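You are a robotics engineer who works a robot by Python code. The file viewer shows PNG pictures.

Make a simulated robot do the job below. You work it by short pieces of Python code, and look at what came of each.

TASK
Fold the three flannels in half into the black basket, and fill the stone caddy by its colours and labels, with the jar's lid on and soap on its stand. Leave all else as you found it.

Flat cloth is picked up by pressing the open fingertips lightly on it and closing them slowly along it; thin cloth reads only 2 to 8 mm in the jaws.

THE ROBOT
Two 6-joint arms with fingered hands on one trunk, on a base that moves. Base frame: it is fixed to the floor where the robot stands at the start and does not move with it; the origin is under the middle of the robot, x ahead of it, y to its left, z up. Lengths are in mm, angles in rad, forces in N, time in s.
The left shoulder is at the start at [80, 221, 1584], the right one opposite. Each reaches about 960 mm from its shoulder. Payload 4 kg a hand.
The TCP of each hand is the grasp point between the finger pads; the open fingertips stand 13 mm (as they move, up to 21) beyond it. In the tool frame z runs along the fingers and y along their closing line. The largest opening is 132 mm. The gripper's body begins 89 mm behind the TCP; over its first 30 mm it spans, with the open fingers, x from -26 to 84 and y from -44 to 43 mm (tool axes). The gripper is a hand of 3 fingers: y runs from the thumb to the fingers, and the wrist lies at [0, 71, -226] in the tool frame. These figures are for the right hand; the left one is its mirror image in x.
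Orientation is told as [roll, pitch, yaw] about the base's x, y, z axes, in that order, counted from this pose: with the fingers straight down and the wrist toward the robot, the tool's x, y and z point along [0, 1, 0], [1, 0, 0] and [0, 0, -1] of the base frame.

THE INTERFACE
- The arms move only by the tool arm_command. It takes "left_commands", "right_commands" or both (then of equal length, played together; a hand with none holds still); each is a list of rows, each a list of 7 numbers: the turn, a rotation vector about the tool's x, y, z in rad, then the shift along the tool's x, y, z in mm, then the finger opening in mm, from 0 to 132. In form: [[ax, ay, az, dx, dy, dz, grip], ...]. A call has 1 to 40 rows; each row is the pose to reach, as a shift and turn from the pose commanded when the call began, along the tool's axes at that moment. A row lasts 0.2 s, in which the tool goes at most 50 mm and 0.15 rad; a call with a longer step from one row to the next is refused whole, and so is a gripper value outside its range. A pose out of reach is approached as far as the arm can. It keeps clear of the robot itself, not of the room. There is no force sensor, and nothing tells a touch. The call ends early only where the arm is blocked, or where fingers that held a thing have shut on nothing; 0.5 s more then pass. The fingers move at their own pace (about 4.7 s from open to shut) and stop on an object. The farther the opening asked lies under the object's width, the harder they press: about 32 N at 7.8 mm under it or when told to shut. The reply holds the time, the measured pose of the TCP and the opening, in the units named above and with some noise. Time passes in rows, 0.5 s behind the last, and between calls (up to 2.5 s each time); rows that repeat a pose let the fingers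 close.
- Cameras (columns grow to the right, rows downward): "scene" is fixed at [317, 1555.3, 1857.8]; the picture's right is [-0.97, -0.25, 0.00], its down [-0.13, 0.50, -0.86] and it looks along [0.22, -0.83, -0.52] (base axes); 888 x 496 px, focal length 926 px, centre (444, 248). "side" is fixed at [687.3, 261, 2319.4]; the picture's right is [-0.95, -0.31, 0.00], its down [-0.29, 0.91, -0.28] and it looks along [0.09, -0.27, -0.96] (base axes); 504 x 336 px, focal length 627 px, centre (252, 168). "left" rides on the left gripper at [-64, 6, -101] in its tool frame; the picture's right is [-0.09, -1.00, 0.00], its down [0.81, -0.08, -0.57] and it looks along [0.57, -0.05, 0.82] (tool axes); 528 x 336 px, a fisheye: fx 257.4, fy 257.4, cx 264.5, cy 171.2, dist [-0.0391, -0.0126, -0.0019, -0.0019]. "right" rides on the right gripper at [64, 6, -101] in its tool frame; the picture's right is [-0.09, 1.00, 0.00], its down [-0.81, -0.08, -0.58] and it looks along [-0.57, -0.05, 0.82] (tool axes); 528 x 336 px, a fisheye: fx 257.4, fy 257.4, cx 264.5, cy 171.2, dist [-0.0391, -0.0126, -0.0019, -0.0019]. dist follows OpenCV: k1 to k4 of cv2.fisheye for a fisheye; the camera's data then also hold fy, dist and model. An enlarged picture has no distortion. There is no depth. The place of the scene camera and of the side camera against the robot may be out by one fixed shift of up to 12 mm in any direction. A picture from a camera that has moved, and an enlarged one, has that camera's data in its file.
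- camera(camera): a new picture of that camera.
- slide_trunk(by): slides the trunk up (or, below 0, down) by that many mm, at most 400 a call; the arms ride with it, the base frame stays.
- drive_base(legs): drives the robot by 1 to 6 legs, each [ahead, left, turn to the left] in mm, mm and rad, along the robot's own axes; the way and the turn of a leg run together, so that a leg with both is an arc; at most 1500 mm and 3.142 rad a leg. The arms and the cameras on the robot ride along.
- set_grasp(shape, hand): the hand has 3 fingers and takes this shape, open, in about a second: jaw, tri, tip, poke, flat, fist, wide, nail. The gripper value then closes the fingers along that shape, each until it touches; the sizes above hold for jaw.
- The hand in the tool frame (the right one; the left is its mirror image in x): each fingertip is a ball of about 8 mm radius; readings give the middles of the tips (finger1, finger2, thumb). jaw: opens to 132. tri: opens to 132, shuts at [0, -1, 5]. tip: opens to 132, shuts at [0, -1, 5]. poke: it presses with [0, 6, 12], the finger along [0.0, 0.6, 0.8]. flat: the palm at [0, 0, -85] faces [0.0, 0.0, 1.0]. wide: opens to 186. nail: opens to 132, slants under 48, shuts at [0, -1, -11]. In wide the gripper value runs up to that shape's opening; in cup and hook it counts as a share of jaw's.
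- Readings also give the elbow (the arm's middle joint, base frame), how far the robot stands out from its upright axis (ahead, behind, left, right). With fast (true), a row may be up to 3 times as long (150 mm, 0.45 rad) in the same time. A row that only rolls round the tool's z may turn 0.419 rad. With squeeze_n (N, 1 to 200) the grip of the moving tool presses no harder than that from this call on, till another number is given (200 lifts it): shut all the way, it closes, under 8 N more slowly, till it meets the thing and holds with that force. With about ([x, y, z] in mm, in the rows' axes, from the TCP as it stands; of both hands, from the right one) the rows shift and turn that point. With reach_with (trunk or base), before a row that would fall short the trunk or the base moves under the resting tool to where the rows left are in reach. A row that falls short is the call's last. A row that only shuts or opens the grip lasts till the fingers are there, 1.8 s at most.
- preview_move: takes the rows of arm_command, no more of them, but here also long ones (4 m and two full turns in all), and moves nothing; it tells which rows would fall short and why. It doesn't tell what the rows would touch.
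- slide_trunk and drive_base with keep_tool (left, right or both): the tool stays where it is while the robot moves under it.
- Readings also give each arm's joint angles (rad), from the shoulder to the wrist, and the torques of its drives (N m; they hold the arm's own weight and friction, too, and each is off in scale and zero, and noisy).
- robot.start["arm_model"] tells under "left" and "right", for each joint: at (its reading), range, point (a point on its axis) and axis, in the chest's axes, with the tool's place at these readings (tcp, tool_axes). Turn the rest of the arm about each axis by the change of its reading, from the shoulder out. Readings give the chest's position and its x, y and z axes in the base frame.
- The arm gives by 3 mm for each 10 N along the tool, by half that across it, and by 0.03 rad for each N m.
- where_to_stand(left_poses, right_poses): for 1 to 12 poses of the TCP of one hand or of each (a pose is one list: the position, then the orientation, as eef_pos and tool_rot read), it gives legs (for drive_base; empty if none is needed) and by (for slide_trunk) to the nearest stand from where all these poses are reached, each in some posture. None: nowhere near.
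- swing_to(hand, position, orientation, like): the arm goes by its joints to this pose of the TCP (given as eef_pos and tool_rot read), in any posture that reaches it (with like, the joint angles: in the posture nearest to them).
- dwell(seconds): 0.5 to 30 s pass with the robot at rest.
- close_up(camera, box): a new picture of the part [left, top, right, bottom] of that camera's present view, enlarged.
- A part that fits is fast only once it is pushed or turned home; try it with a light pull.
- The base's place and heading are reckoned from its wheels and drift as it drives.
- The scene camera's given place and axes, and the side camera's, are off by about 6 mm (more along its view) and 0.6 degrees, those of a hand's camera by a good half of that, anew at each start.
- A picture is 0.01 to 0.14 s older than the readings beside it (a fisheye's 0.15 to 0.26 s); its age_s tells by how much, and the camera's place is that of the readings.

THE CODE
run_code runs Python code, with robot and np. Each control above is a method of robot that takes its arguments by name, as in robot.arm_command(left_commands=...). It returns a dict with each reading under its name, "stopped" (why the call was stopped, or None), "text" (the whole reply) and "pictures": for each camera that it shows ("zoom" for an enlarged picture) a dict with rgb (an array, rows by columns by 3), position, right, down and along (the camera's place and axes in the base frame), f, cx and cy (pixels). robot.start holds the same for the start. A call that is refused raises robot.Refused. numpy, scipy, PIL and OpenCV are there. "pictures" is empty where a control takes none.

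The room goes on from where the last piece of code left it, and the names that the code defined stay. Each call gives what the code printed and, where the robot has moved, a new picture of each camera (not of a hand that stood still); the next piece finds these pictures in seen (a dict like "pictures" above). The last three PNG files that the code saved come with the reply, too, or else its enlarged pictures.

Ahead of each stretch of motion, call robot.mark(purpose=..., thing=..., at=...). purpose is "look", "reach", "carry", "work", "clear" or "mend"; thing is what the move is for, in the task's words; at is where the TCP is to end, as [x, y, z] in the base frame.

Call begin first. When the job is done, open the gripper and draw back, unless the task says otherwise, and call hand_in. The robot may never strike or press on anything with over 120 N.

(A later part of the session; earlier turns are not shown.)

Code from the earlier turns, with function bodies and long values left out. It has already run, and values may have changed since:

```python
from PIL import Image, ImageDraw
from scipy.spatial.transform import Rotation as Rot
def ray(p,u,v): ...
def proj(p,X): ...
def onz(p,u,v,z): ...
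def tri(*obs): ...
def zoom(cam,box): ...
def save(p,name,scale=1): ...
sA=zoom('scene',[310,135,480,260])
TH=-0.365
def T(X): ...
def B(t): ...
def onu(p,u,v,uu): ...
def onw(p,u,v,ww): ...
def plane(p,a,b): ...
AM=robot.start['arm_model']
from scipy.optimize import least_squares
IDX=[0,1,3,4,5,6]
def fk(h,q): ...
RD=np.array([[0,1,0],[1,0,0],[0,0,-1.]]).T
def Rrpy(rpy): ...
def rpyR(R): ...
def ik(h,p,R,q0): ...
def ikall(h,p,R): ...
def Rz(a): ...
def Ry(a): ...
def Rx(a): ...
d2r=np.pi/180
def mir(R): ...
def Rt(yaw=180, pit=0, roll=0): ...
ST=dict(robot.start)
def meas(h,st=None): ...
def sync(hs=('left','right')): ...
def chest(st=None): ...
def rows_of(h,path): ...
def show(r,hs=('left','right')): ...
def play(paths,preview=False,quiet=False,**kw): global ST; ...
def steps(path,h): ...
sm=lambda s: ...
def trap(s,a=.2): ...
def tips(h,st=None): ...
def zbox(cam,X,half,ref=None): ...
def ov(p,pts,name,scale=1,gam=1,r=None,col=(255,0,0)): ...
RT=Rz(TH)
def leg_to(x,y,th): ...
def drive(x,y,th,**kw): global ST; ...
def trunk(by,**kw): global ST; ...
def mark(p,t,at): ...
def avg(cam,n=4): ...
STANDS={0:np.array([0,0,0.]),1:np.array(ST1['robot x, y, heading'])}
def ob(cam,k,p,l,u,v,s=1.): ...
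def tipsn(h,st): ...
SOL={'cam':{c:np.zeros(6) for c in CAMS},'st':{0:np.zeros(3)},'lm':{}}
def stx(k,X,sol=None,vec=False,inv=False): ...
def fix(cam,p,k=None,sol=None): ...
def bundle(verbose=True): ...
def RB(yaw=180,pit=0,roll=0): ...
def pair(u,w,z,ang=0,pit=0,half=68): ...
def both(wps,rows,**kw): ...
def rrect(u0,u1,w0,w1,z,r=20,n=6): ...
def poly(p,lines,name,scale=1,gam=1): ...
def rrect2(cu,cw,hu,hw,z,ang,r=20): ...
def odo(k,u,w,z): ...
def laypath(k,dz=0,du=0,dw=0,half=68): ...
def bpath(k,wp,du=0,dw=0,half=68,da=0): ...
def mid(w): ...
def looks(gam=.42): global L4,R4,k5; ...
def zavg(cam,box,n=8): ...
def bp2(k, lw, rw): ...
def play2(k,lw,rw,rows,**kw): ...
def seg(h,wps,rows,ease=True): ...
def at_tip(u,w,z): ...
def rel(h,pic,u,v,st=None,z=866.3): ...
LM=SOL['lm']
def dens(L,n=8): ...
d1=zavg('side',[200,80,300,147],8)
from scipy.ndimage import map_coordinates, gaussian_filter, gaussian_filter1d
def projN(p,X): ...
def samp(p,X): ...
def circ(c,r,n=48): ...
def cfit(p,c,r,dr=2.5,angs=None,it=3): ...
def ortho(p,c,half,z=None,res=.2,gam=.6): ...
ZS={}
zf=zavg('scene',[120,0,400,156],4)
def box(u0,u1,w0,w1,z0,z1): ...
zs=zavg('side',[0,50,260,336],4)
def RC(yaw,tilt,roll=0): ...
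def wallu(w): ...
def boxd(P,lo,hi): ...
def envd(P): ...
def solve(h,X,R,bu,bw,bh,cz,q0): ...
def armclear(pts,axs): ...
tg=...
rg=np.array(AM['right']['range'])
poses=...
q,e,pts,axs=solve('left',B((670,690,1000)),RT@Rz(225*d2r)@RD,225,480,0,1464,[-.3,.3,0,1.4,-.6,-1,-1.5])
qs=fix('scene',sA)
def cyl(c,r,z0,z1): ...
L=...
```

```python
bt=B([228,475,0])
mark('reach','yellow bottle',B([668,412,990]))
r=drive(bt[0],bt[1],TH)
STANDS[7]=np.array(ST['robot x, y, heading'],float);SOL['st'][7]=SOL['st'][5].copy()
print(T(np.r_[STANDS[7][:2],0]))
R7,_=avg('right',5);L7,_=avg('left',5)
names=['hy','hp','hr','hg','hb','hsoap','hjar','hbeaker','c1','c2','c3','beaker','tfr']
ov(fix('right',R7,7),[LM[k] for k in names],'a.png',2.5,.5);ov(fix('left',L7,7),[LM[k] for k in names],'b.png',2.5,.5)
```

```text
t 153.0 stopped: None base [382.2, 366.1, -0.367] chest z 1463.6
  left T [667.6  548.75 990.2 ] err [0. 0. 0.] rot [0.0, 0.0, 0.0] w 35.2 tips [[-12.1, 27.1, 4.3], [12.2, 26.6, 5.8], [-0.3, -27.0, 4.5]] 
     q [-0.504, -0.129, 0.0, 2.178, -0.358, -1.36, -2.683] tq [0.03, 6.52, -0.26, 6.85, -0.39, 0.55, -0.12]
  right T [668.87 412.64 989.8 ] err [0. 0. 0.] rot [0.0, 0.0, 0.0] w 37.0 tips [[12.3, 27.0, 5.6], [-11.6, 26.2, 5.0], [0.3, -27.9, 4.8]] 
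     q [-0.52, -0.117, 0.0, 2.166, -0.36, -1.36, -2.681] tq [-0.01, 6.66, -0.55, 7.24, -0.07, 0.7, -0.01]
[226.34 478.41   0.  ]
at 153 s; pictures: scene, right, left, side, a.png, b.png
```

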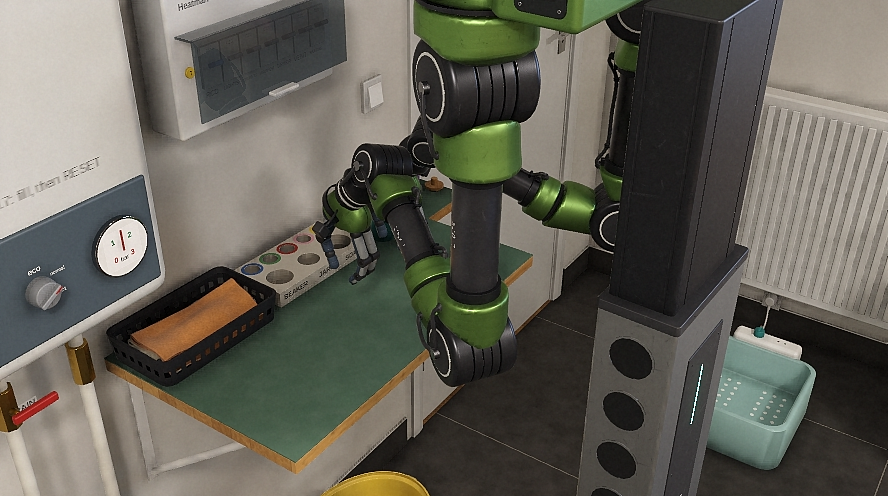

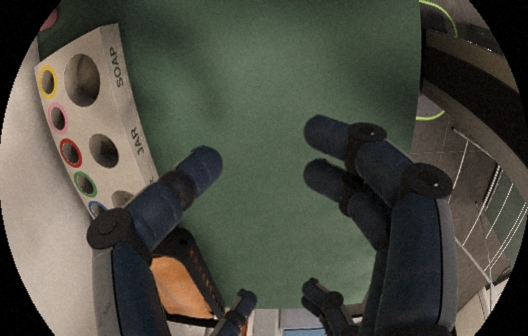

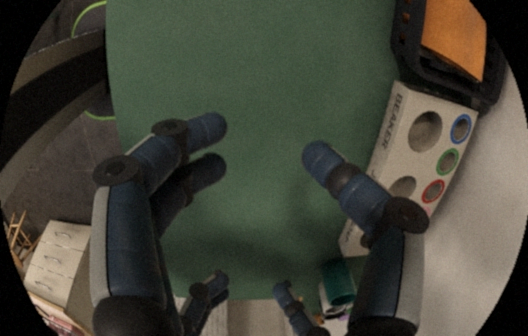

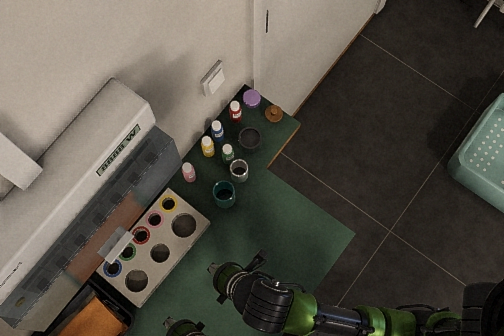

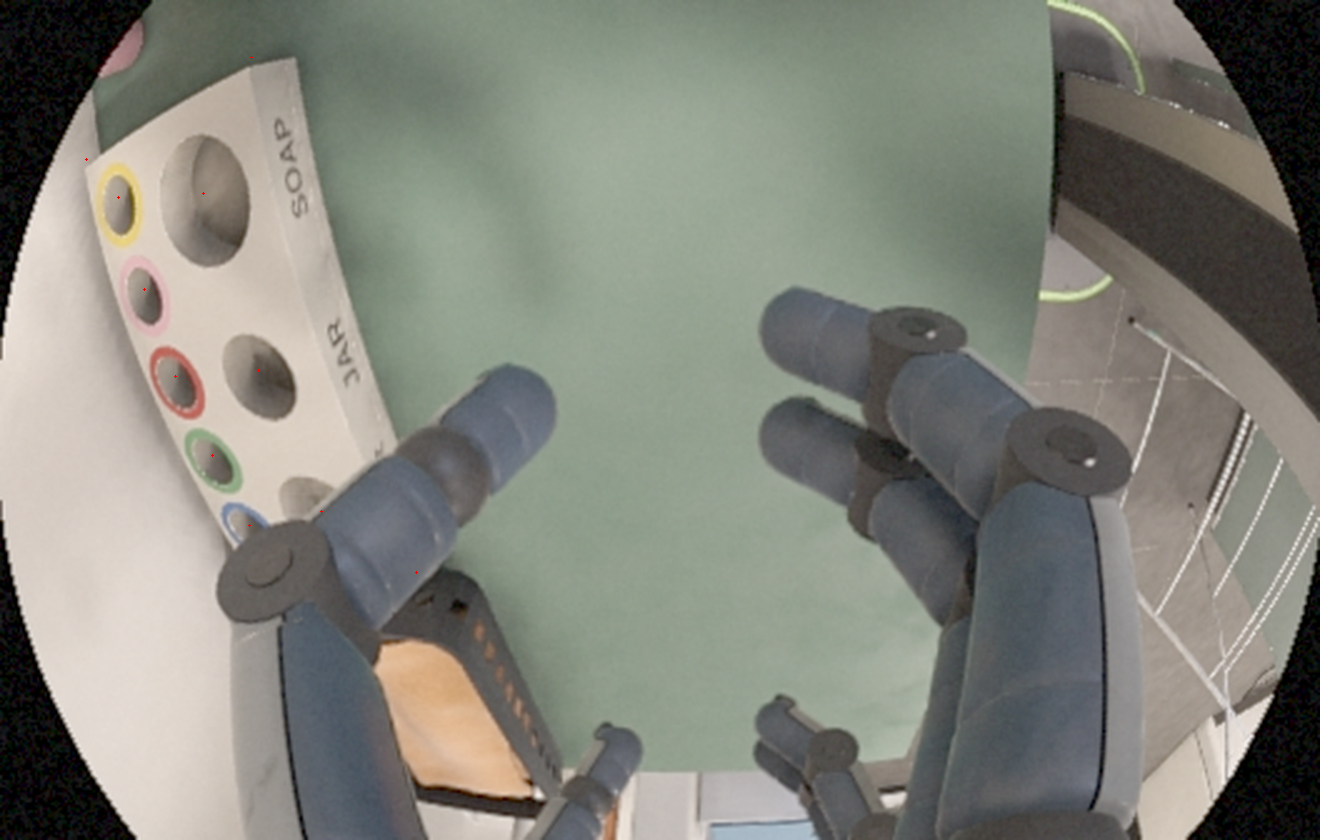

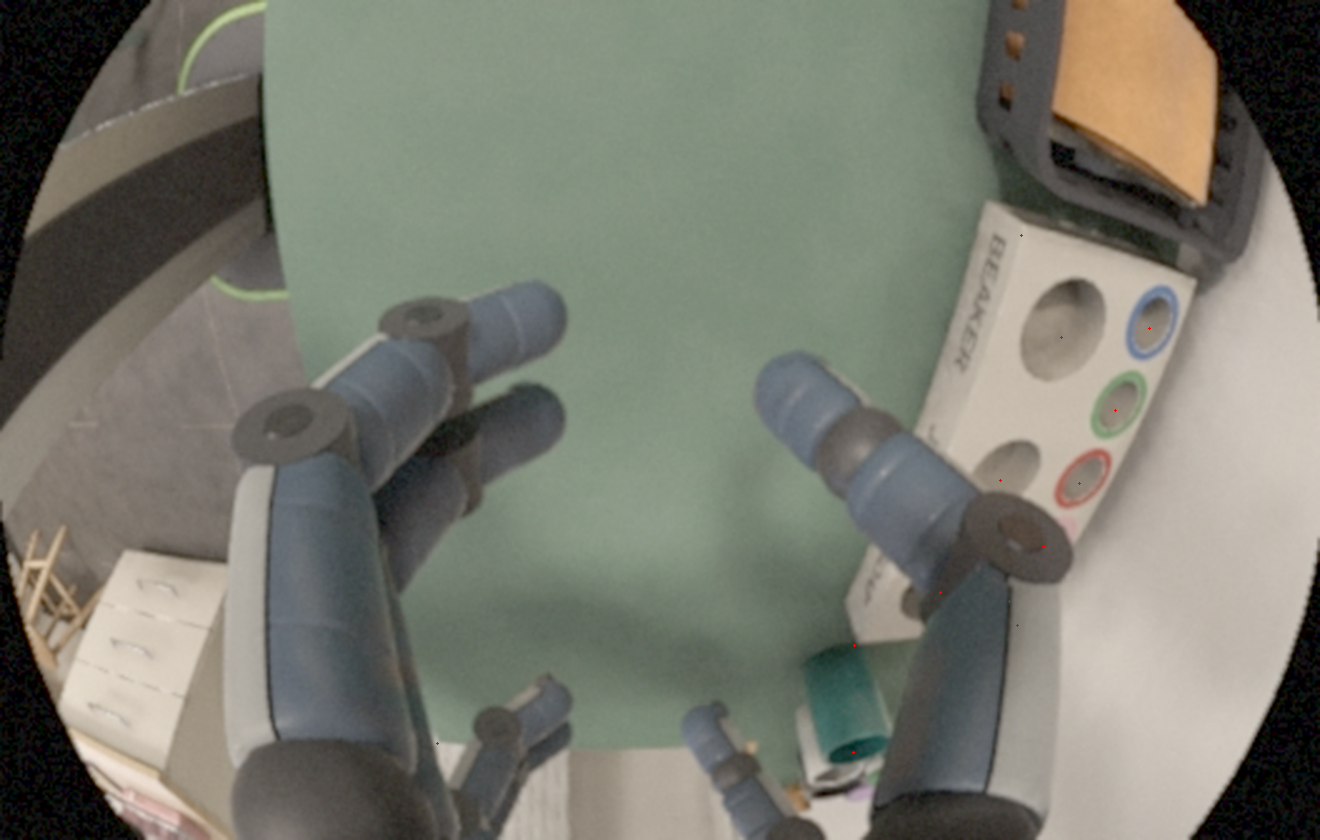

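```python
def zavg(cam,box,n=8):
    zs=[zoom(cam,[float(b) for b in box]) for _ in range(n)]
    a=dict(zs[0]);a['rgb']=np.mean([q['rgb'].astype(float) for q in zs],0)
    for k in ('position','right','down','along'): a[k]=np.mean([q[k] for q in zs],0)
    return a
KS=7
def zat(cam,X,half,n=4,ref=None):
    p=ref or robot.camera(camera=cam)['pictures'][cam];q=fix(cam,p,KS);c=proj(q,X);H,Wd=p['rgb'].shape[:2]
    hw=max(half*q['f']/np.linalg.norm(X-q['position']),Wd/14);hh=hw*(H/Wd if cam in('scene','side') else 1)
    hh=min(hh,H/2-1)
    x0=float(np.clip(c[0]-hw,0,Wd-2*hw));y0=float(np.clip(c[1]-hh,0,H-2*hh))
    return zavg(cam,[x0,y0,x0+2*hw,y0+2*hh],n)
RAD=dict(hy=21.25,hp=21.25,hr=21.25,hg=21.25,hb=21.25,hsoap=28.95,hjar=22,hbeaker=25.95)
NEW=[];tiles=[]
for cam,ks in (('right',['hy','hp','hr','hg','hsoap','hjar']),('left',['hb','hg','hr','hbeaker']),('scene',['hb','hg','hr','hp','hbeaker','hjar'])):
    for k in ks:
        z=zat(cam,LM[k],40);q=fix(cam,z,KS)
        c,r,e=cfit(q,LM[k]+(0 if cam=='scene' else B([0,4,0]) if cam=='left' else B([-1,4,0])),RAD[k],dr=2.5,it=4)
        print(cam,k,T(c-LM[k]).round(2),round(r,2),round(e,2),round(z['f']))
        NEW.append((cam,z,k,c,r,e));tiles.append(ortho(q,c,33,res=.22))
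Image.fromarray(np.vstack([np.hstack(tiles[i*4:i*4+4]) for i in range(4)])).save('a.png')
```

```text
right hy [2.61 3.19 0.  ] 21.31 0.18 282
right hp [-0.79  2.87  0.  ] 18.1 0.24 516
right hr [-0.2   3.94  0.  ] 18.69 0.23 718
right hg [0.11 3.85 0.  ] 18.75 0.24 862
right hsoap [3.13 3.28 0.  ] 29.09 0.1 577
right hjar [2.35 3.98 0.  ] 22.19 0.1 990
left hb [1.54 2.92 0.  ] 21.28 0.05 661
left hg [1.78 3.03 0.  ] 21.36 0.05 851
left hr [1.83 2.76 0.  ] 21.27 0.05 942
left hbeaker [1.28 2.82 0.  ] 25.98 0.09 963
scene hb [-0.32 -0.03  0.  ] 21.3 0.05 6482
scene hg [-0.44  0.32  0.  ] 21.35 0.09 6477
scene hr [-0.45  0.35  0.  ] 21.3 0.05 6475
scene hp [-0.21  0.19  0.  ] 21.41 0.09 6475
scene hbeaker [-0.4  0.5  0. ] 25.94 0.08 6475
scene hjar [-0.37  0.61  0.  ] 21.98 0.1 6482
at 153 s; pictures: a.png
```

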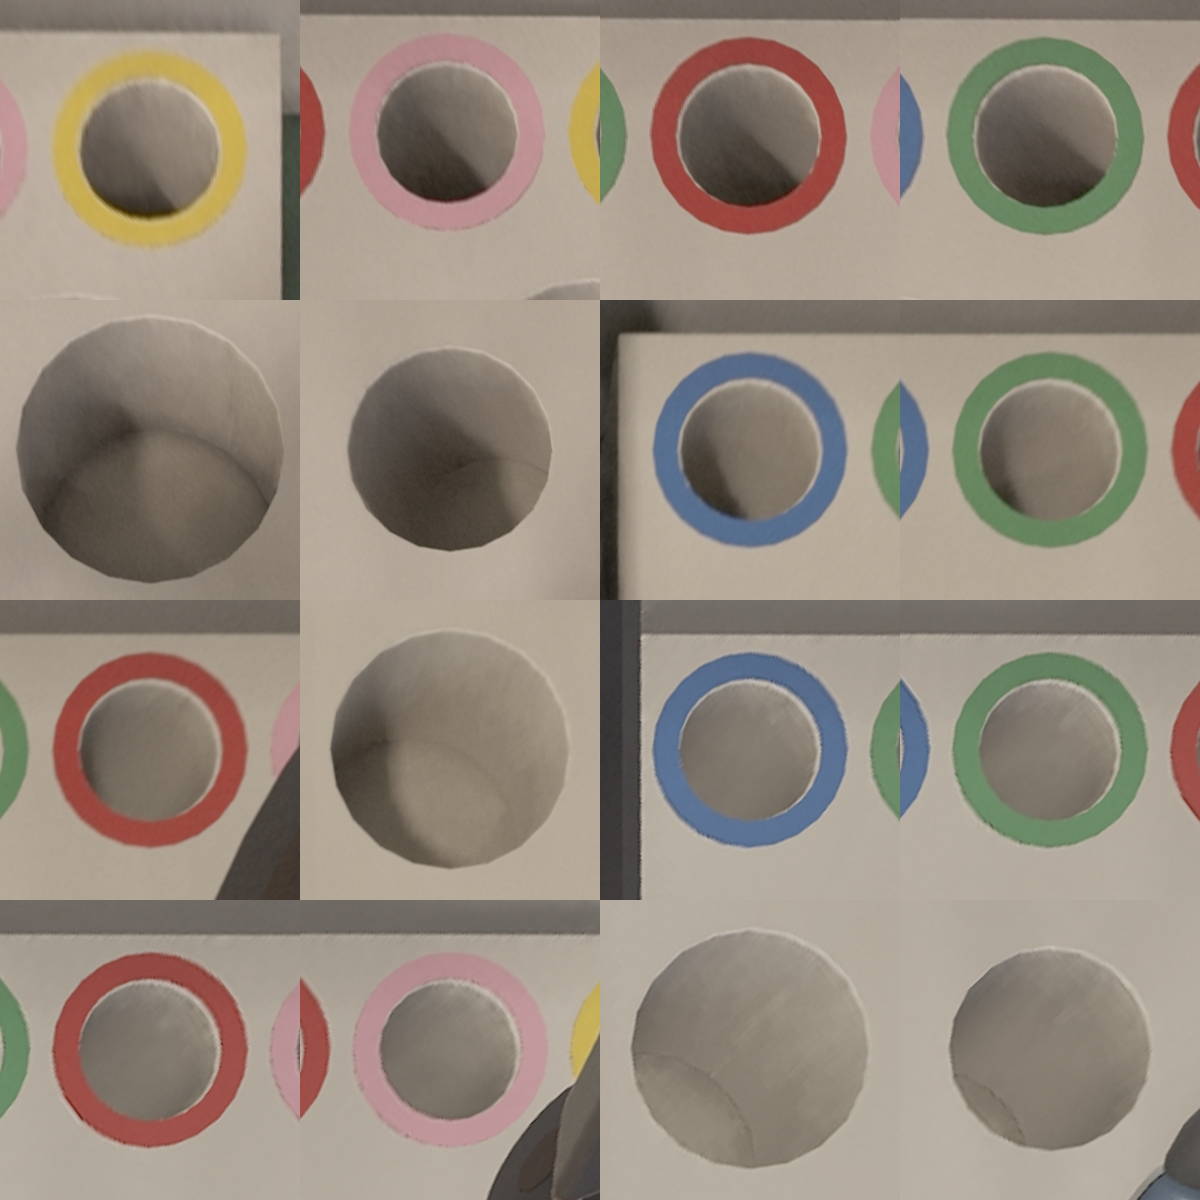

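```python
def addfit(cam,z,k,c,smm=.25):
    q=fix(cam,z,KS);uv=proj(q,c);ob(cam,KS if cam in('left','right') else 0,z,k,uv[0],uv[1],smm*q['f']/np.linalg.norm(c-q['position']))
for cam,z,k,c,r,e in NEW:
    if cam=='right' and r<20: c,r,e=cfit(fix(cam,z,KS),LM[k]+B([2.6,3.5,0]),21.25,dr=2);print(k,T(c-LM[k]),r,e)
    addfit(cam,z,k,c)
for k,r in dict(hy=21.25,hp=21.25,hr=21.25,hg=21.25,hb=21.25,hsoap=29,hjar=22,hbeaker=26,beaker=25,jar=21,stand=28).items():
    c,rr,e=cfit(fix('side',ZS[k]),LM[k],r,dr=1.5);addfit('side',ZS[k],k,c)
for k,r in dict(beaker=25,jar=21,stand=28).items():
    c,rr,e=cfit(fix('scene',sA),LM[k],r,dr=1.5,angs=np.arange(-130,40,3) if k!='beaker' else None);print(k,T(c-LM[k]),rr,e)
bundle();LM=SOL['lm']
print({k:odo(7,*T(LM[k])).round(1).tolist() for k in ['hy','hp','hr','hg','hb','hsoap','hjar','hbeaker','pink','yellow','green','blue','red','beaker','jar','stand','soap','lid']})
```

```text
hp [3.03 3.48 0.  ] 21.61693293366584 0.11204757369450685
hr [2.91 4.21 0.  ] 21.490819558478787 0.055905171013962085
hg [3.15 4.86 0.  ] 21.60691459878156 0.09234392942198175
beaker [-0.36  0.79  0.  ] 25.03344054399744 0.20957395341988216
jar [ 1.04 -0.56  0.  ] 20.67839623159553 0.23764875871115734
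stand [ 0.67 -0.57  0.  ] 28.111727557978448 0.10462562257764445
rms 0.6811828447590237 [('scene', 0, 'stand', [0.4, 2.8]), ('left', 1, 'g4', [-2.4, 0.7]), ('left', 1, 'hsoap', [3.4, 0.4]), ('left', 1, 'hjar', [2.4, -0.2]), ('left', 1, 'tcorner', [-1.4, 2.5]), ('right', 3, 'o1', [-2.3, -0.3])]
scene [ 4.28 -1.67  9.95] [-2.63  4.11 -8.38]
side [ 1.14 -0.85  3.4 ] [-2.72 -1.05 -1.9 ]
right [ 0.4  -1.58  5.77] [4.72 5.83 3.23]
left [-0.5   2.79 -2.75] [-4.61  0.54  1.49]
{0: [0.0, 0.0, 0.0], 1: [1.4, 1.7, 0.1], 2: [-1.5, 0.9, -1.2], 3: [-0.8, 4.3, -0.5], 4: [-6.1, 2.3, -1.2], 5: [-2.3, 4.6, -2.0], 6: [1.2, 5.6, -13.9], 7: [-4.4, 4.1, -5.2]} {'cloth': np.float64(866.2433617171864), 'table': np.float64(860.431163788389), 'caddy': np.float64(893.0926999244014)}
sd z [0.63 0.87 0.69]
{'hy': [914.7, 352.9, 893.0], 'hp': [914.6, 400.8, 893.1], 'hr': [914.5, 448.8, 893.2], 'hg': [914.3, 496.7, 893.2], 'hb': [914.3, 544.6, 893.2], 'hsoap': [853.5, 368.8, 893.0], 'hjar': [853.5, 451.7, 893.0], 'hbeaker': [853.2, 531.5, 893.0], 'pink': [924.9, 266.3, 947.7], 'yellow': [931.2, 190.1, 947.8], 'green': [882.2, 174.8, 947.9], 'blue': [938.5, 146.5, 947.9], 'red': [936.7, 80.9, 947.2], 'beaker': [826.2, 255.1, 933.4], 'jar': [837.0, 187.7, 920.0], 'stand': [867.4, 109.3, 902.5], 'soap': [935.7, 19.3, 882.3], 'lid': [868.5, 15.9, 889.5]}
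at 153 s; pictures: none, as the robot has not moved
```

```python
def OD(k): return odo(KS,*T(LM[k]))
def gp(t,R,G): return B(t)-R@np.array(G,float)   # TCP so that tool point G is at shelf (odom) point t
def wrist_ok(path):
    C,M=chest();q=np.array(ST['right_joint angles']);cl=99;mg=9
    for p,R,g in path:
        q,e=ik('right',M.T@(p-C),M.T@R,q);_,_,pts,axs=fk('right',q)
        pts=np.array([T(stx(KS,C+M@x)) for x in pts]);axs=np.array([RT.T@M@a for a in axs])
        cl=min(cl,armclear(pts,axs));mg=min(mg,np.minimum(q-rg[:,0],rg[:,1]-q)[IDX].min())
        if e>1: print('unreached',T(p),e)
    return round(cl,1),round(mg,2)
RBOT=RC(120,19);GB=(0,1.7,4.5)
y=OD('yellow')
pr=seg('right',[(gp(y+[-60,25,55],RC(130,16),GB),RC(130,16),27),(gp(y+[-3,0,24],RBOT,GB),RBOT,25)],[9,4])
pl=seg('left',[(B([685,715,1005]),RT@Rz(225*d2r)@RD,60)],[13])
print(steps(pr,'right'),steps(pl,'left'),wrist_ok(pr))
play({'left':pl,'right':pr},preview=True);
```

```text
(np.float64(43.12477922626527), 0.13778180522724687) (np.float64(19.32468088944332), 0.09041121716767829) (np.float64(64.3), np.float64(0.32))
every row is in reach
left fingertips at the last pose, as now bent (base frame): [[866.0, 424.0, 1000.0], [876.0, 402.0, 999.0], [920.0, 435.0, 1001.0]]
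right fingertips at the last pose, as now bent (base frame): [[921.0, -130.0, 968.0], [943.0, -127.0, 976.0], [940.0, -182.0, 973.0]]
at 153 s; pictures: scene, side
```

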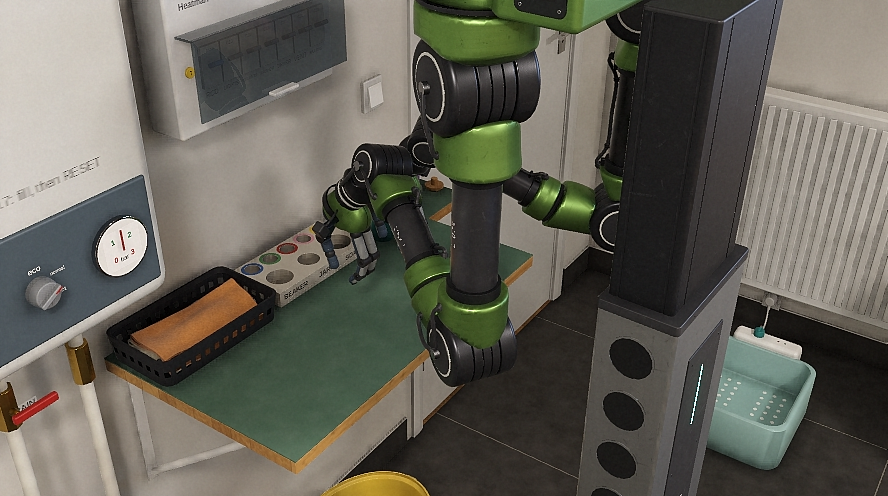

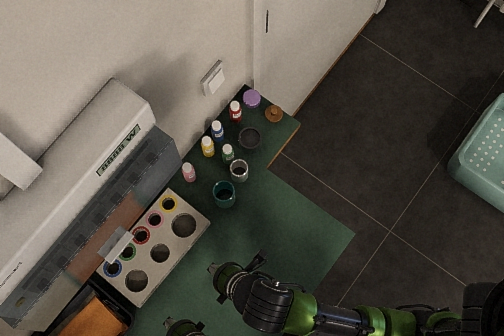

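```python
mark('reach','yellow bottle',pr[-1][0])
r=play({'left':pl,'right':pr})
Rp,_=avg('right',4);Lp,_=avg('left',4)
BOT=['pink','yellow','green','blue','red']
poly(fix('right',Rp,KS),[circ(LM[k],10.6) for k in BOT]+[circ(LM['beaker'],25),circ(LM['jar'],21),circ(LM['stand'],28)],'a.png',2.5,.55)
poly(fix('left',Lp,KS),[circ(LM[k],RAD[k]) for k in RAD],'b.png',2.5,.55)
```

```text
t 156.2 stopped: None base [382.3, 366.2, -0.367] chest z 1463.6
  left T [ 685.05  716.   1004.9 ] err [ 0.05  1.   -0.1 ] rot [-0.002, -0.001, -0.002] w 59.1 tips [[-12.4, 37.9, 4.8], [12.1, 36.4, 4.8], [0.5, -38.5, 4.5]] 
     q [-0.099, -0.065, 0.0, 2.18, -0.52, -1.616, -2.416] tq [-0.16, 7.38, -0.12, 6.41, -0.47, 0.47, -0.13]
  right T [928.07 189.02 976.6 ] err [0.27 1.1  0.55] rot [-0.002, -0.001, 0.002] w 23.8 tips [[12.3, 20.6, 4.6], [-11.9, 20.1, 5.7], [0.2, -21.9, 4.4]] 
     q [0.082, 0.403, 0.0, 1.447, -0.424, -1.21, -2.04] tq [-0.16, 17.14, -0.32, 7.36, -0.22, 0.74, 0.14]
at 156 s; pictures: scene, right, left, side, a.png, b.png
```

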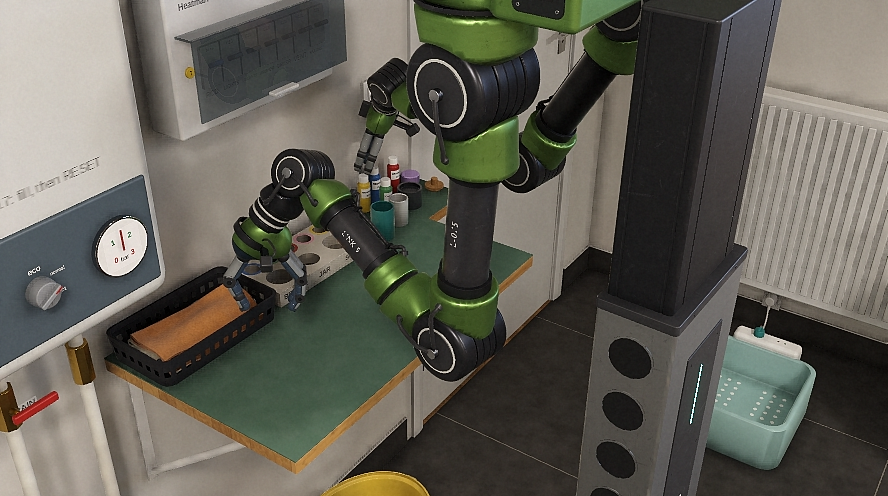

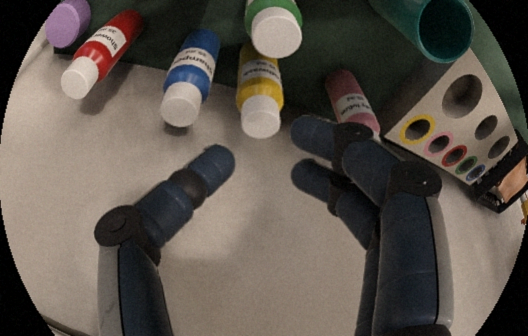

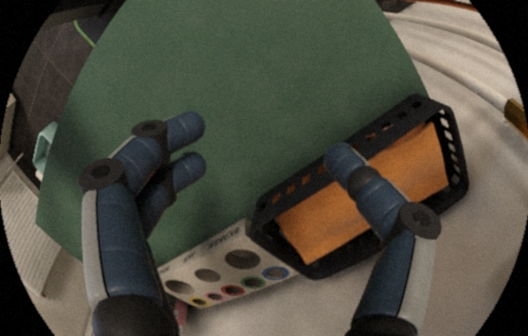

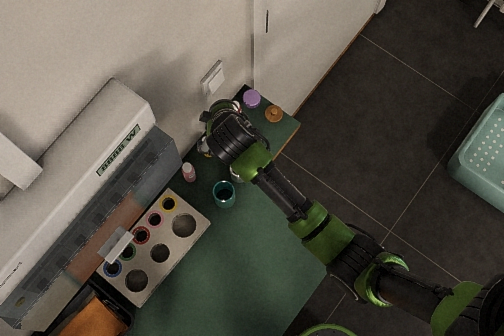

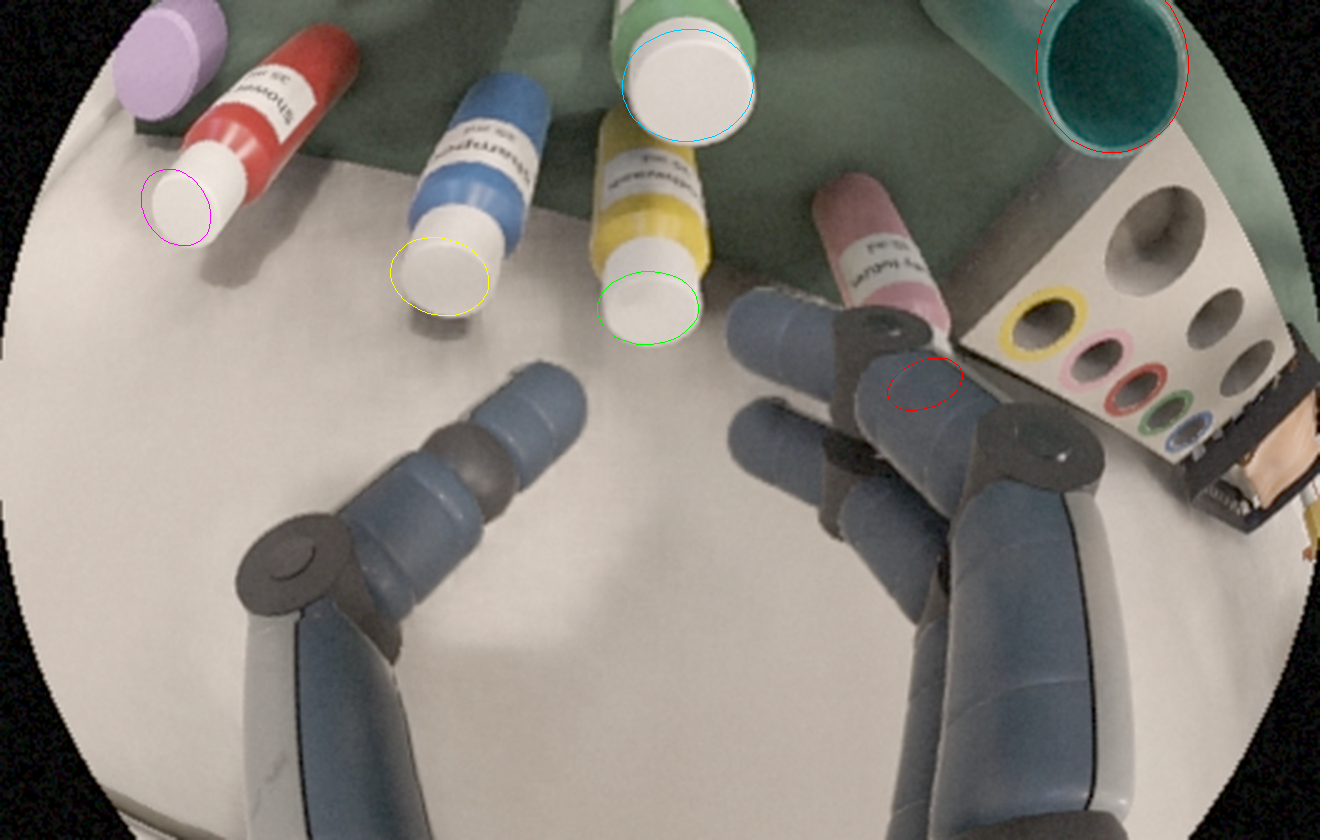

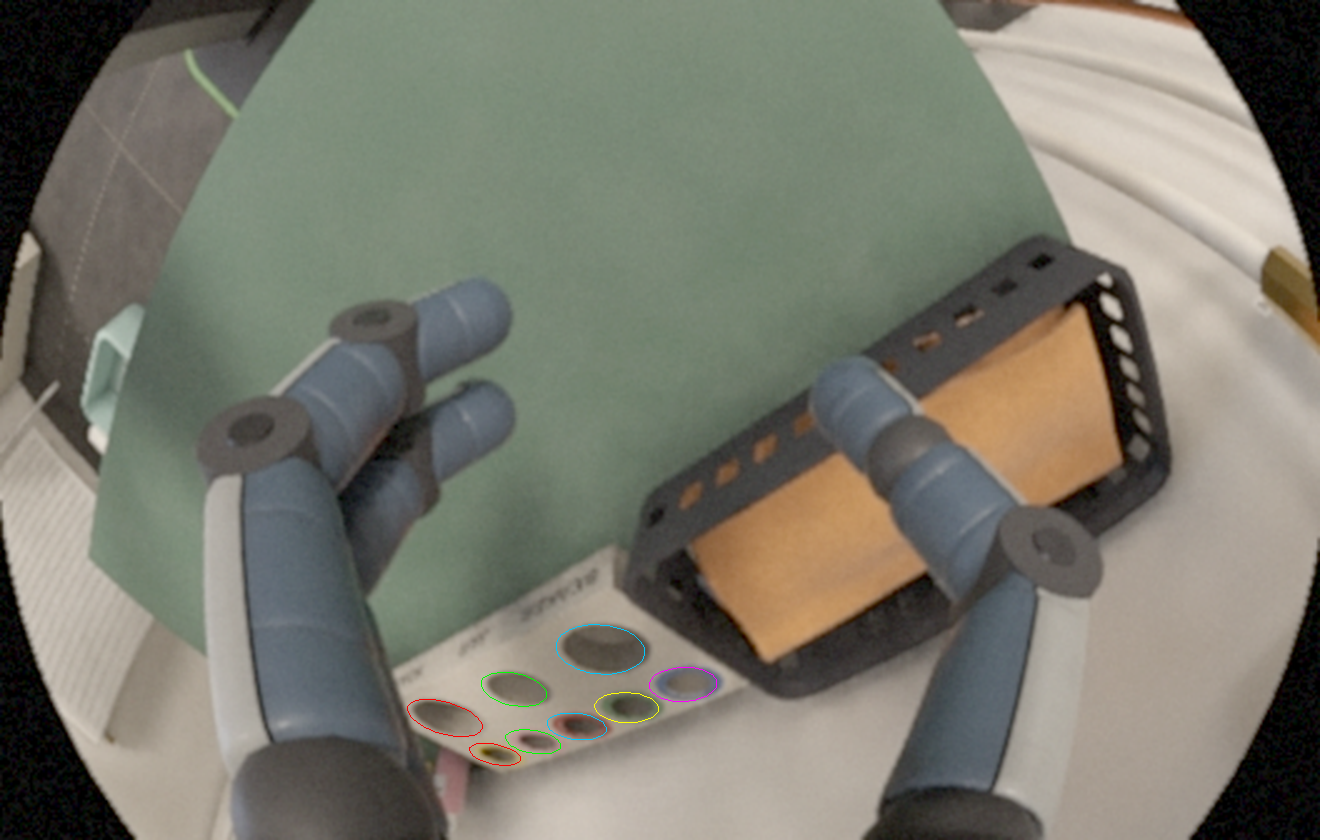

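```python
zy=zat('right',LM['yellow']-[0,0,25],50,5)
zb=zat('right',LM['blue']-[0,0,30],55,5)
zg=zat('right',LM['green'],22,5)
zsn=zat('scene',LM['yellow']+[0,0,0],70,4)
def outline(q,c,prof,ax=np.array([0,0,1.])):
    # prof: [(r,h)] along the axis from point c
    e1=np.cross(ax,[0,1,0]);e1/=np.linalg.norm(e1);e2=np.cross(ax,e1);a=np.arange(60)*2*np.pi/60
    return [c+h*ax+r*(np.cos(a)[:,None]*e1+np.sin(a)[:,None]*e2) for r,h in prof]
PB=[(14,-86.5),(14,-20),(10.6,-16),(10.6,-1),(9.8,0)]
for z,k,nm in((zy,'yellow','a.png'),(zb,'blue','b.png')):
    q=fix('right',z,KS);poly(q,outline(q,LM[k],PB),nm,2,.8)
q=fix('scene',zsn);poly(q,outline(q,LM['yellow'],PB)+outline(q,LM['green'],PB[3:]),'k5.png',1.5,.7)
```

```text
at 156 s; pictures: a.png, b.png, k5.png
```

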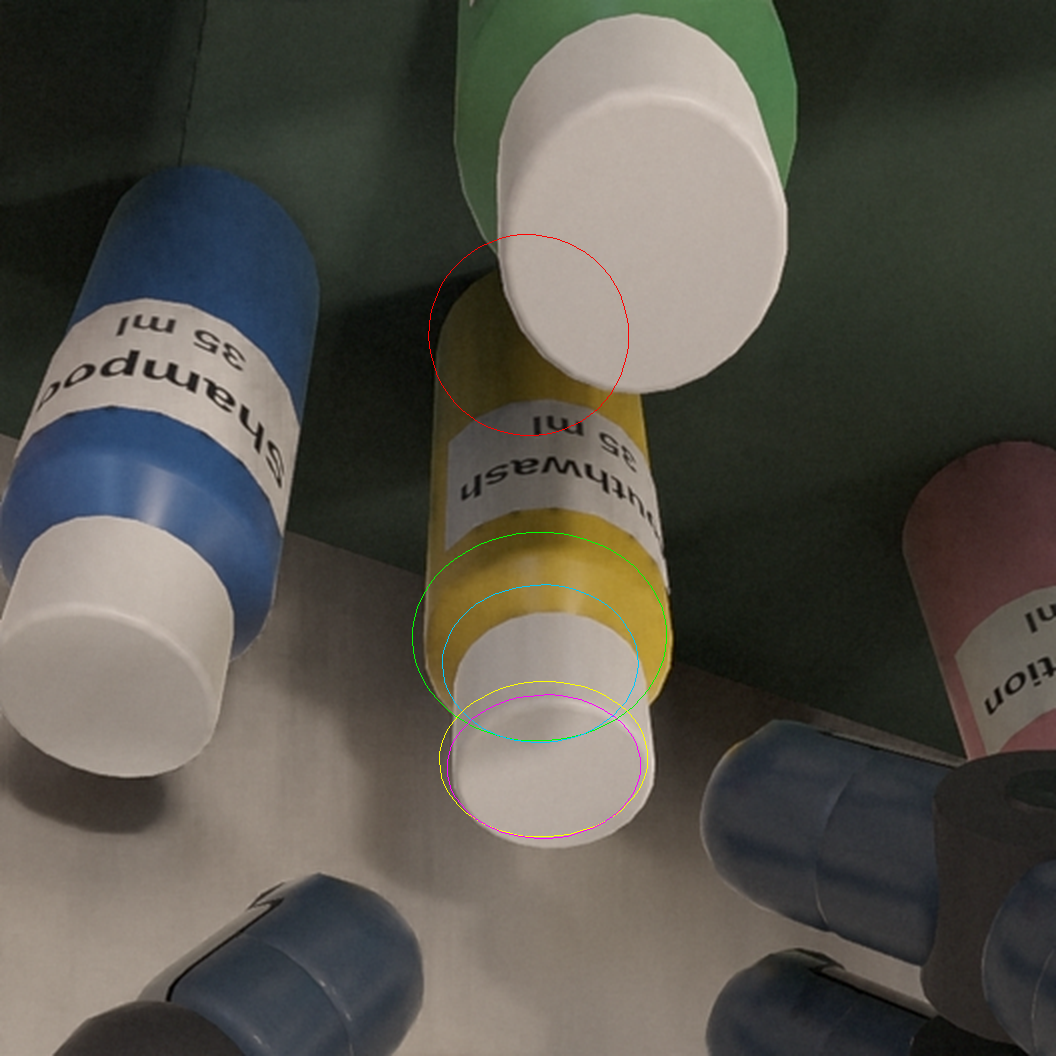

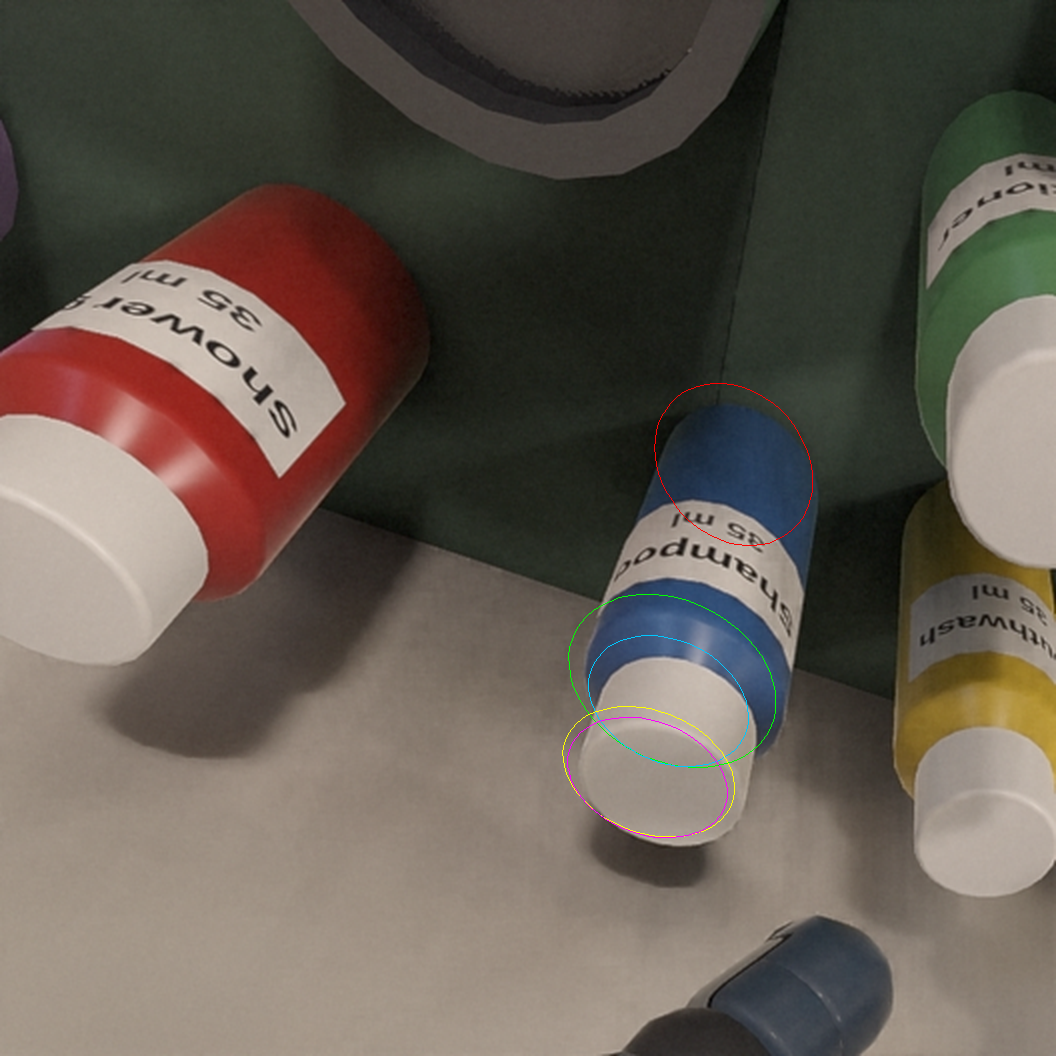

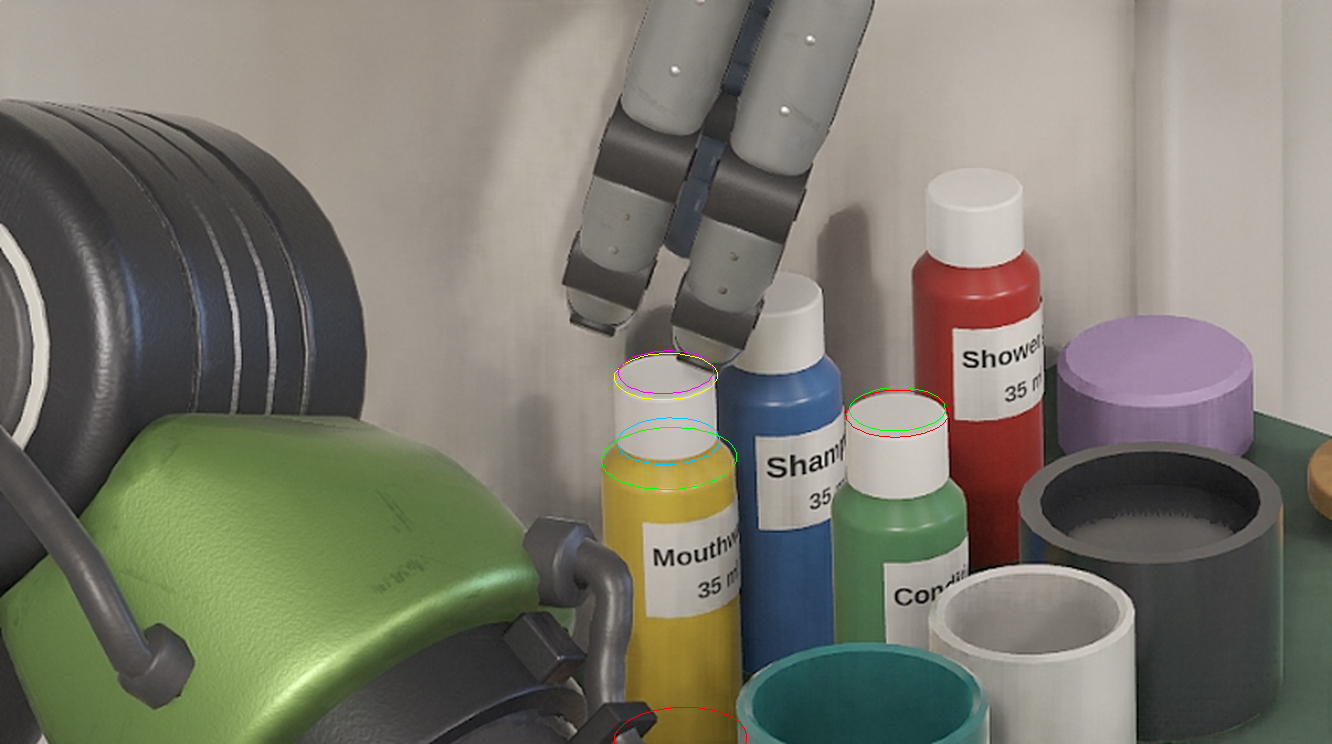

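```python
import cv2
def frame_ax(tilt):  # tilt: small rotation (about shelf u, w) of the axis
    return Rot.from_rotvec(RT@np.r_[tilt,0]).as_matrix()@RT
AA=np.arange(96)*2*np.pi/96
def part_pts(part): return np.concatenate([np.stack([r*np.cos(AA),r*np.sin(AA),h+0*AA],-1) for r,h in part])
def sil(q,c,M,parts,step=6):
    out=[];hulls=[]
    for ip,part in enumerate(parts):
        P=part_pts(part);uv=projN(q,c+P@M.T);idx=cv2.convexHull(uv.astype(np.float32),returnPoints=False)[:,0]
        H=uv[idx];cen=H.mean(0);seg_=np.roll(H,-1,0)-H;ln=np.linalg.norm(seg_,axis=1);cs=np.r_[0,np.cumsum(ln)]
        for s in np.arange(0,cs[-1],step):
            j=min(np.searchsorted(cs,s,'right')-1,len(H)-1);t=(s-cs[j])/max(ln[j],1e-9);x=H[j]+t*seg_[j]
            n=np.array([seg_[j][1],-seg_[j][0]])/max(ln[j],1e-9);n*=np.sign(n@(x-cen))
            if any(cv2.pointPolygonTest(h,(float(x[0]),float(x[1])),True)>-4 for h in hulls): continue
            if not(4<x[0]<q['rgb'].shape[1]-4 and 4<x[1]<q['rgb'].shape[0]-4): continue
            out.append((ip,idx[j],idx[(j+1)%len(H)],t,n,x))
        hulls.append(H.astype(np.float32))
    return out
def edges(q,S,rad):
    x=np.array([s[5] for s in S]);n=np.array([s[4] for s in S]);tt=np.arange(-rad-2,rad+2.01,.25);tg=np.stack([-n[:,1],n[:,0]],1)
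    im=np.log(q['rgb'].astype(float)+12);V=0
    for o in(-1.5,0,1.5):
        uv=x[:,None]+n[:,None]*tt[None,:,None]+o*tg[:,None]
        V=V+np.stack([map_coordinates(im[...,c],[uv[...,1]-.5,uv[...,0]-.5],order=1,mode='nearest') for c in range(3)],-1)/3
    g=np.linalg.norm(gaussian_filter1d(V,3,axis=1,order=1,mode='nearest'),axis=2)[:,8:-8];i=g.argmax(1)
    good=(i>0)&(i<g.shape[1]-1);w=np.clip(g.max(1)/.008,0,1)*good
    return x+n*tt[8:-8][i][:,None],n,w
def spts(S,parts):
    PP=[part_pts(p) for p in parts]
    return np.array([PP[s[0]][s[1]]*(1-s[3])+PP[s[0]][s[2]]*s[3] for s in S])
def ofit(qs,model,x0,rads=(3,2,1,.6),prior=None,keep=None,ret=False):
    # model(x,i)->(c,M,parts) for picture i
    x=np.array(x0,float)
    for rad in rads:
        D=[]
        for i,q in enumerate(qs):
            c,M,parts=model(x,i);sc=q['f']/np.linalg.norm(c-q['position']);S=sil(q,c,M,parts)
            if keep: 
                P=spts(S,parts);S=[s for s,p in zip(S,P) if keep(i,s,p)]
            e,n,w=edges(q,S,max(2,rad*sc));D.append((S,e,n,w,sc))
        def f(x):
            r=[]
            for i,(q,(S,e,n,w,sc)) in enumerate(zip(qs,D)):
                c,M,parts=model(x,i);r.append(w*((projN(q,c+spts(S,parts)@M.T)-e)*n).sum(1)/sc)
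            if prior is not None: r.append(.3*(x-x0)/np.array(prior))
            return np.concatenate(r)
        s=least_squares(f,x,loss='cauchy',f_scale=max(.1,rad/5),x_scale='jac',max_nfev=15);x=s.x
    return x,np.median(np.abs(s.fun))
def drawfit(qs,model,x,name,scale=1.3,gam=.6,extra=None):
    ims=[]
    for i,q in enumerate(qs):
        a=(np.clip(q['rgb']/255.,0,1)**gam*255).astype(np.uint8);im=Image.fromarray(a).resize((int(a.shape[1]*scale),int(a.shape[0]*scale)),Image.LANCZOS);d=ImageDraw.Draw(im)
        for s in sil(q,*model(x,i)): u,v=s[5]*scale;d.ellipse([u-.8,v-.8,u+.8,v+.8],fill=(255,0,255))
        if extra:
            for L in extra[i]:
                for u,v in projN(q,L)*scale: d.ellipse([u-.8,v-.8,u+.8,v+.8],fill=(0,255,255))
        ims.append(np.array(im))
    H=max(a.shape[0] for a in ims);Image.fromarray(np.hstack([np.pad(a,((0,H-a.shape[0]),(0,0),(0,0))) for a in ims])).save(name)
# shape of a bottle from the scene camera (pink, start picture) and the side camera
def mshape(x,i): return B([x[0],x[1],x[2]]),RT,[[(x[3]-.7,0),(x[3],-.7),(x[3],-x[4])],[(x[3],-x[4]-.5),(x[5],-x[6]),(x[5],-x[7]+x[8]),(x[5]-x[8],-x[7])]]
qs=[fix('scene',sA),fix('side',ZS['pink'])]
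x,e=ofit(qs,mshape,np.r_[T(LM['pink'])-[0,0,1],10.6,15,14,20,86,1.],rads=(2,1.5,1,.6,.5),prior=[5,5,5,1,2,1,2,3,1]);print(x.round(2),e)
drawfit(qs,mshape,x,'a.png',1.3)
```

```text
[918.68 265.21 946.66  10.53  13.87  14.05  20.64  84.8    1.05] 0.0696837152446384
at 156 s; pictures: a.png
```

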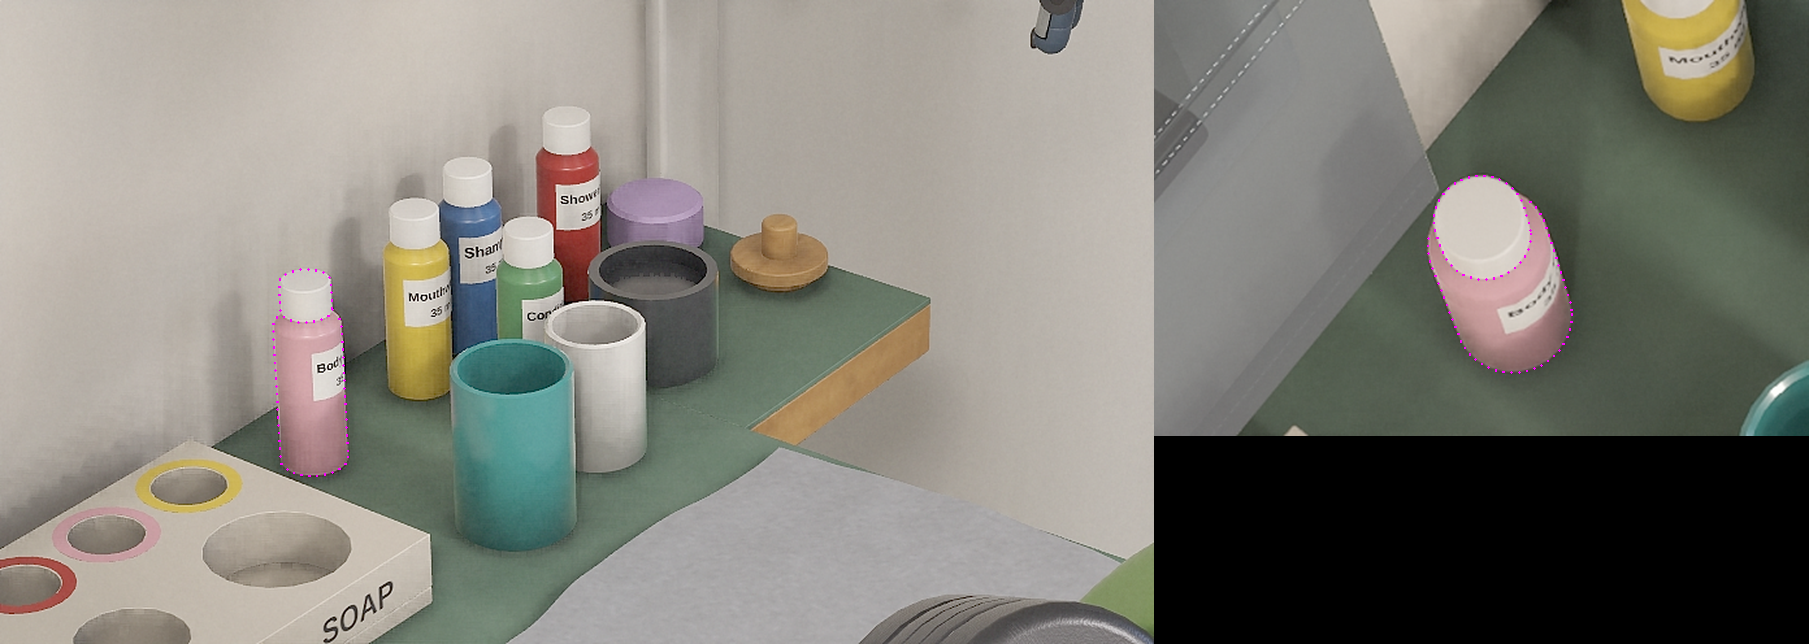

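```python
SH={'bottle':[[(9.8,85),(10.5,84.3),(10.5,71.1)],[(10.5,70.6),(14,64.4),(14,1),(13,0)]],
    'beaker':[[(24.3,72),(25,71.3),(25,.7),(24.3,0)]],'jar':[[(20.4,58),(21,57.4),(21,.6),(20.4,0)]],'stand':[[(28,41),(28,0)]],'soap':[[(20,21),(22,19),(22,2),(20,0)]],
    'lid':[[(7,28),(8,27),(8,12)],[(21,12),(22,11),(22,7),(21,6)]]}
def shp(k): return SH['bottle'] if k in BOT else SH[k] if k in SH else [[(RAD[k],0)]]
# world model in the present odometry frame (shelf axes): bottoms of things, tops of holes
WM={k:np.r_[OD(k)[:2],861.5] for k in BOT+['beaker','jar','stand','soap','lid']}
WM.update({k:OD(k) for k in RAD})
CE={c:SOL['cam'][c].copy() for c in('left','right')};CE['scene']=np.zeros(6);CE['side']=np.zeros(6)
PE={}
def adj(p,e):
    M=np.array([p['right'],p['down'],p['along']]).T;q=dict(p);M2=M@Rot.from_rotvec(e[3:]).as_matrix()
    q.update(position=p['position']+M@e[:3],right=M2[:,0],down=M2[:,1],along=M2[:,2]);return q
ST7=SOL['st'][7].copy()
def base_(cam,p):
    if cam in('left','right'): return p
    q=dict(fix(cam,p));q['position']=stx(7,q['position'],inv=True)
    for k in('right','down','along'): q[k]=stx(7,q[k],vec=True,inv=True)
    return q
def F(cam,p,pose=None): return adj(base_(cam,p),CE[cam]+PE.get((cam,pose),0))
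# shapes of the other things from the two fixed cameras
def fitshape(k,mk,x0,pr,pics):
    qs=[F(c,p) for c,p in pics];m=lambda x,i:(B([x[0],x[1],861.7]),RT,mk(x[2:]))
    x,e=ofit(qs,m,np.r_[WM[k][:2],x0],rads=(2,1.5,1,.6,.5),prior=np.r_[3,3,pr]);print(k,x.round(2),round(e,3));return qs,m,x
res_=[fitshape('beaker',lambda s:[[(s[0]-.7,s[1]),(s[0],s[1]-.7),(s[0],s[2]),(s[0]-s[2],0)]],[25,72,.7],[1,3,.5],[('scene',sA),('side',ZS['beaker'])]),
fitshape('jar',lambda s:[[(s[0]-.6,s[1]),(s[0],s[1]-.6),(s[0],s[2]),(s[0]-s[2],0)]],[21,58,.6],[1,3,.5],[('scene',sA),('side',ZS['jar'])]),
fitshape('stand',lambda s:[[(s[0],s[1]),(s[0],0)]],[28,41],[1,3],[('scene',sA),('side',ZS['stand'])]),
fitshape('soap',lambda s:[[(s[0]-s[2],s[1]),(s[0],s[1]-s[2]),(s[0],s[2]),(s[0]-s[2],0)]],[22,21,2],[1,3,1],[('scene',sA),('side',ZS['soap']),('scene',zsn)]),
fitshape('lid',lambda s:[[(s[0]-1.5,s[1]),(s[0],s[1]-1.5),(s[0],s[3])],[(s[2]-1,s[3]),(s[2],s[3]-1),(s[2],s[4])],[(s[5],s[4]),(s[5],1),(s[5]-1,0)]],[8,28,22,12,6,17],[1,3,1,2,2,2],[('scene',sA),('side',ZS['lid'])])]
drawfit(*res_[4],'a.png',1.4);drawfit(*res_[1],'b.png',1.4)
```

```text
beaker [826.49 254.89  24.9   71.43   0.4 ] 0.073
jar [837.04 187.87  20.97  59.4    0.59] 0.069
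stand [867.37 109.38  28.11  39.94] 0.104
soap [935.53  19.95  21.97  20.22   1.33] 0.084
lid [868.91  15.29   8.02  27.45  21.96  11.7    5.64  17.  ] 0.073
at 156 s; pictures: a.png, b.png
```

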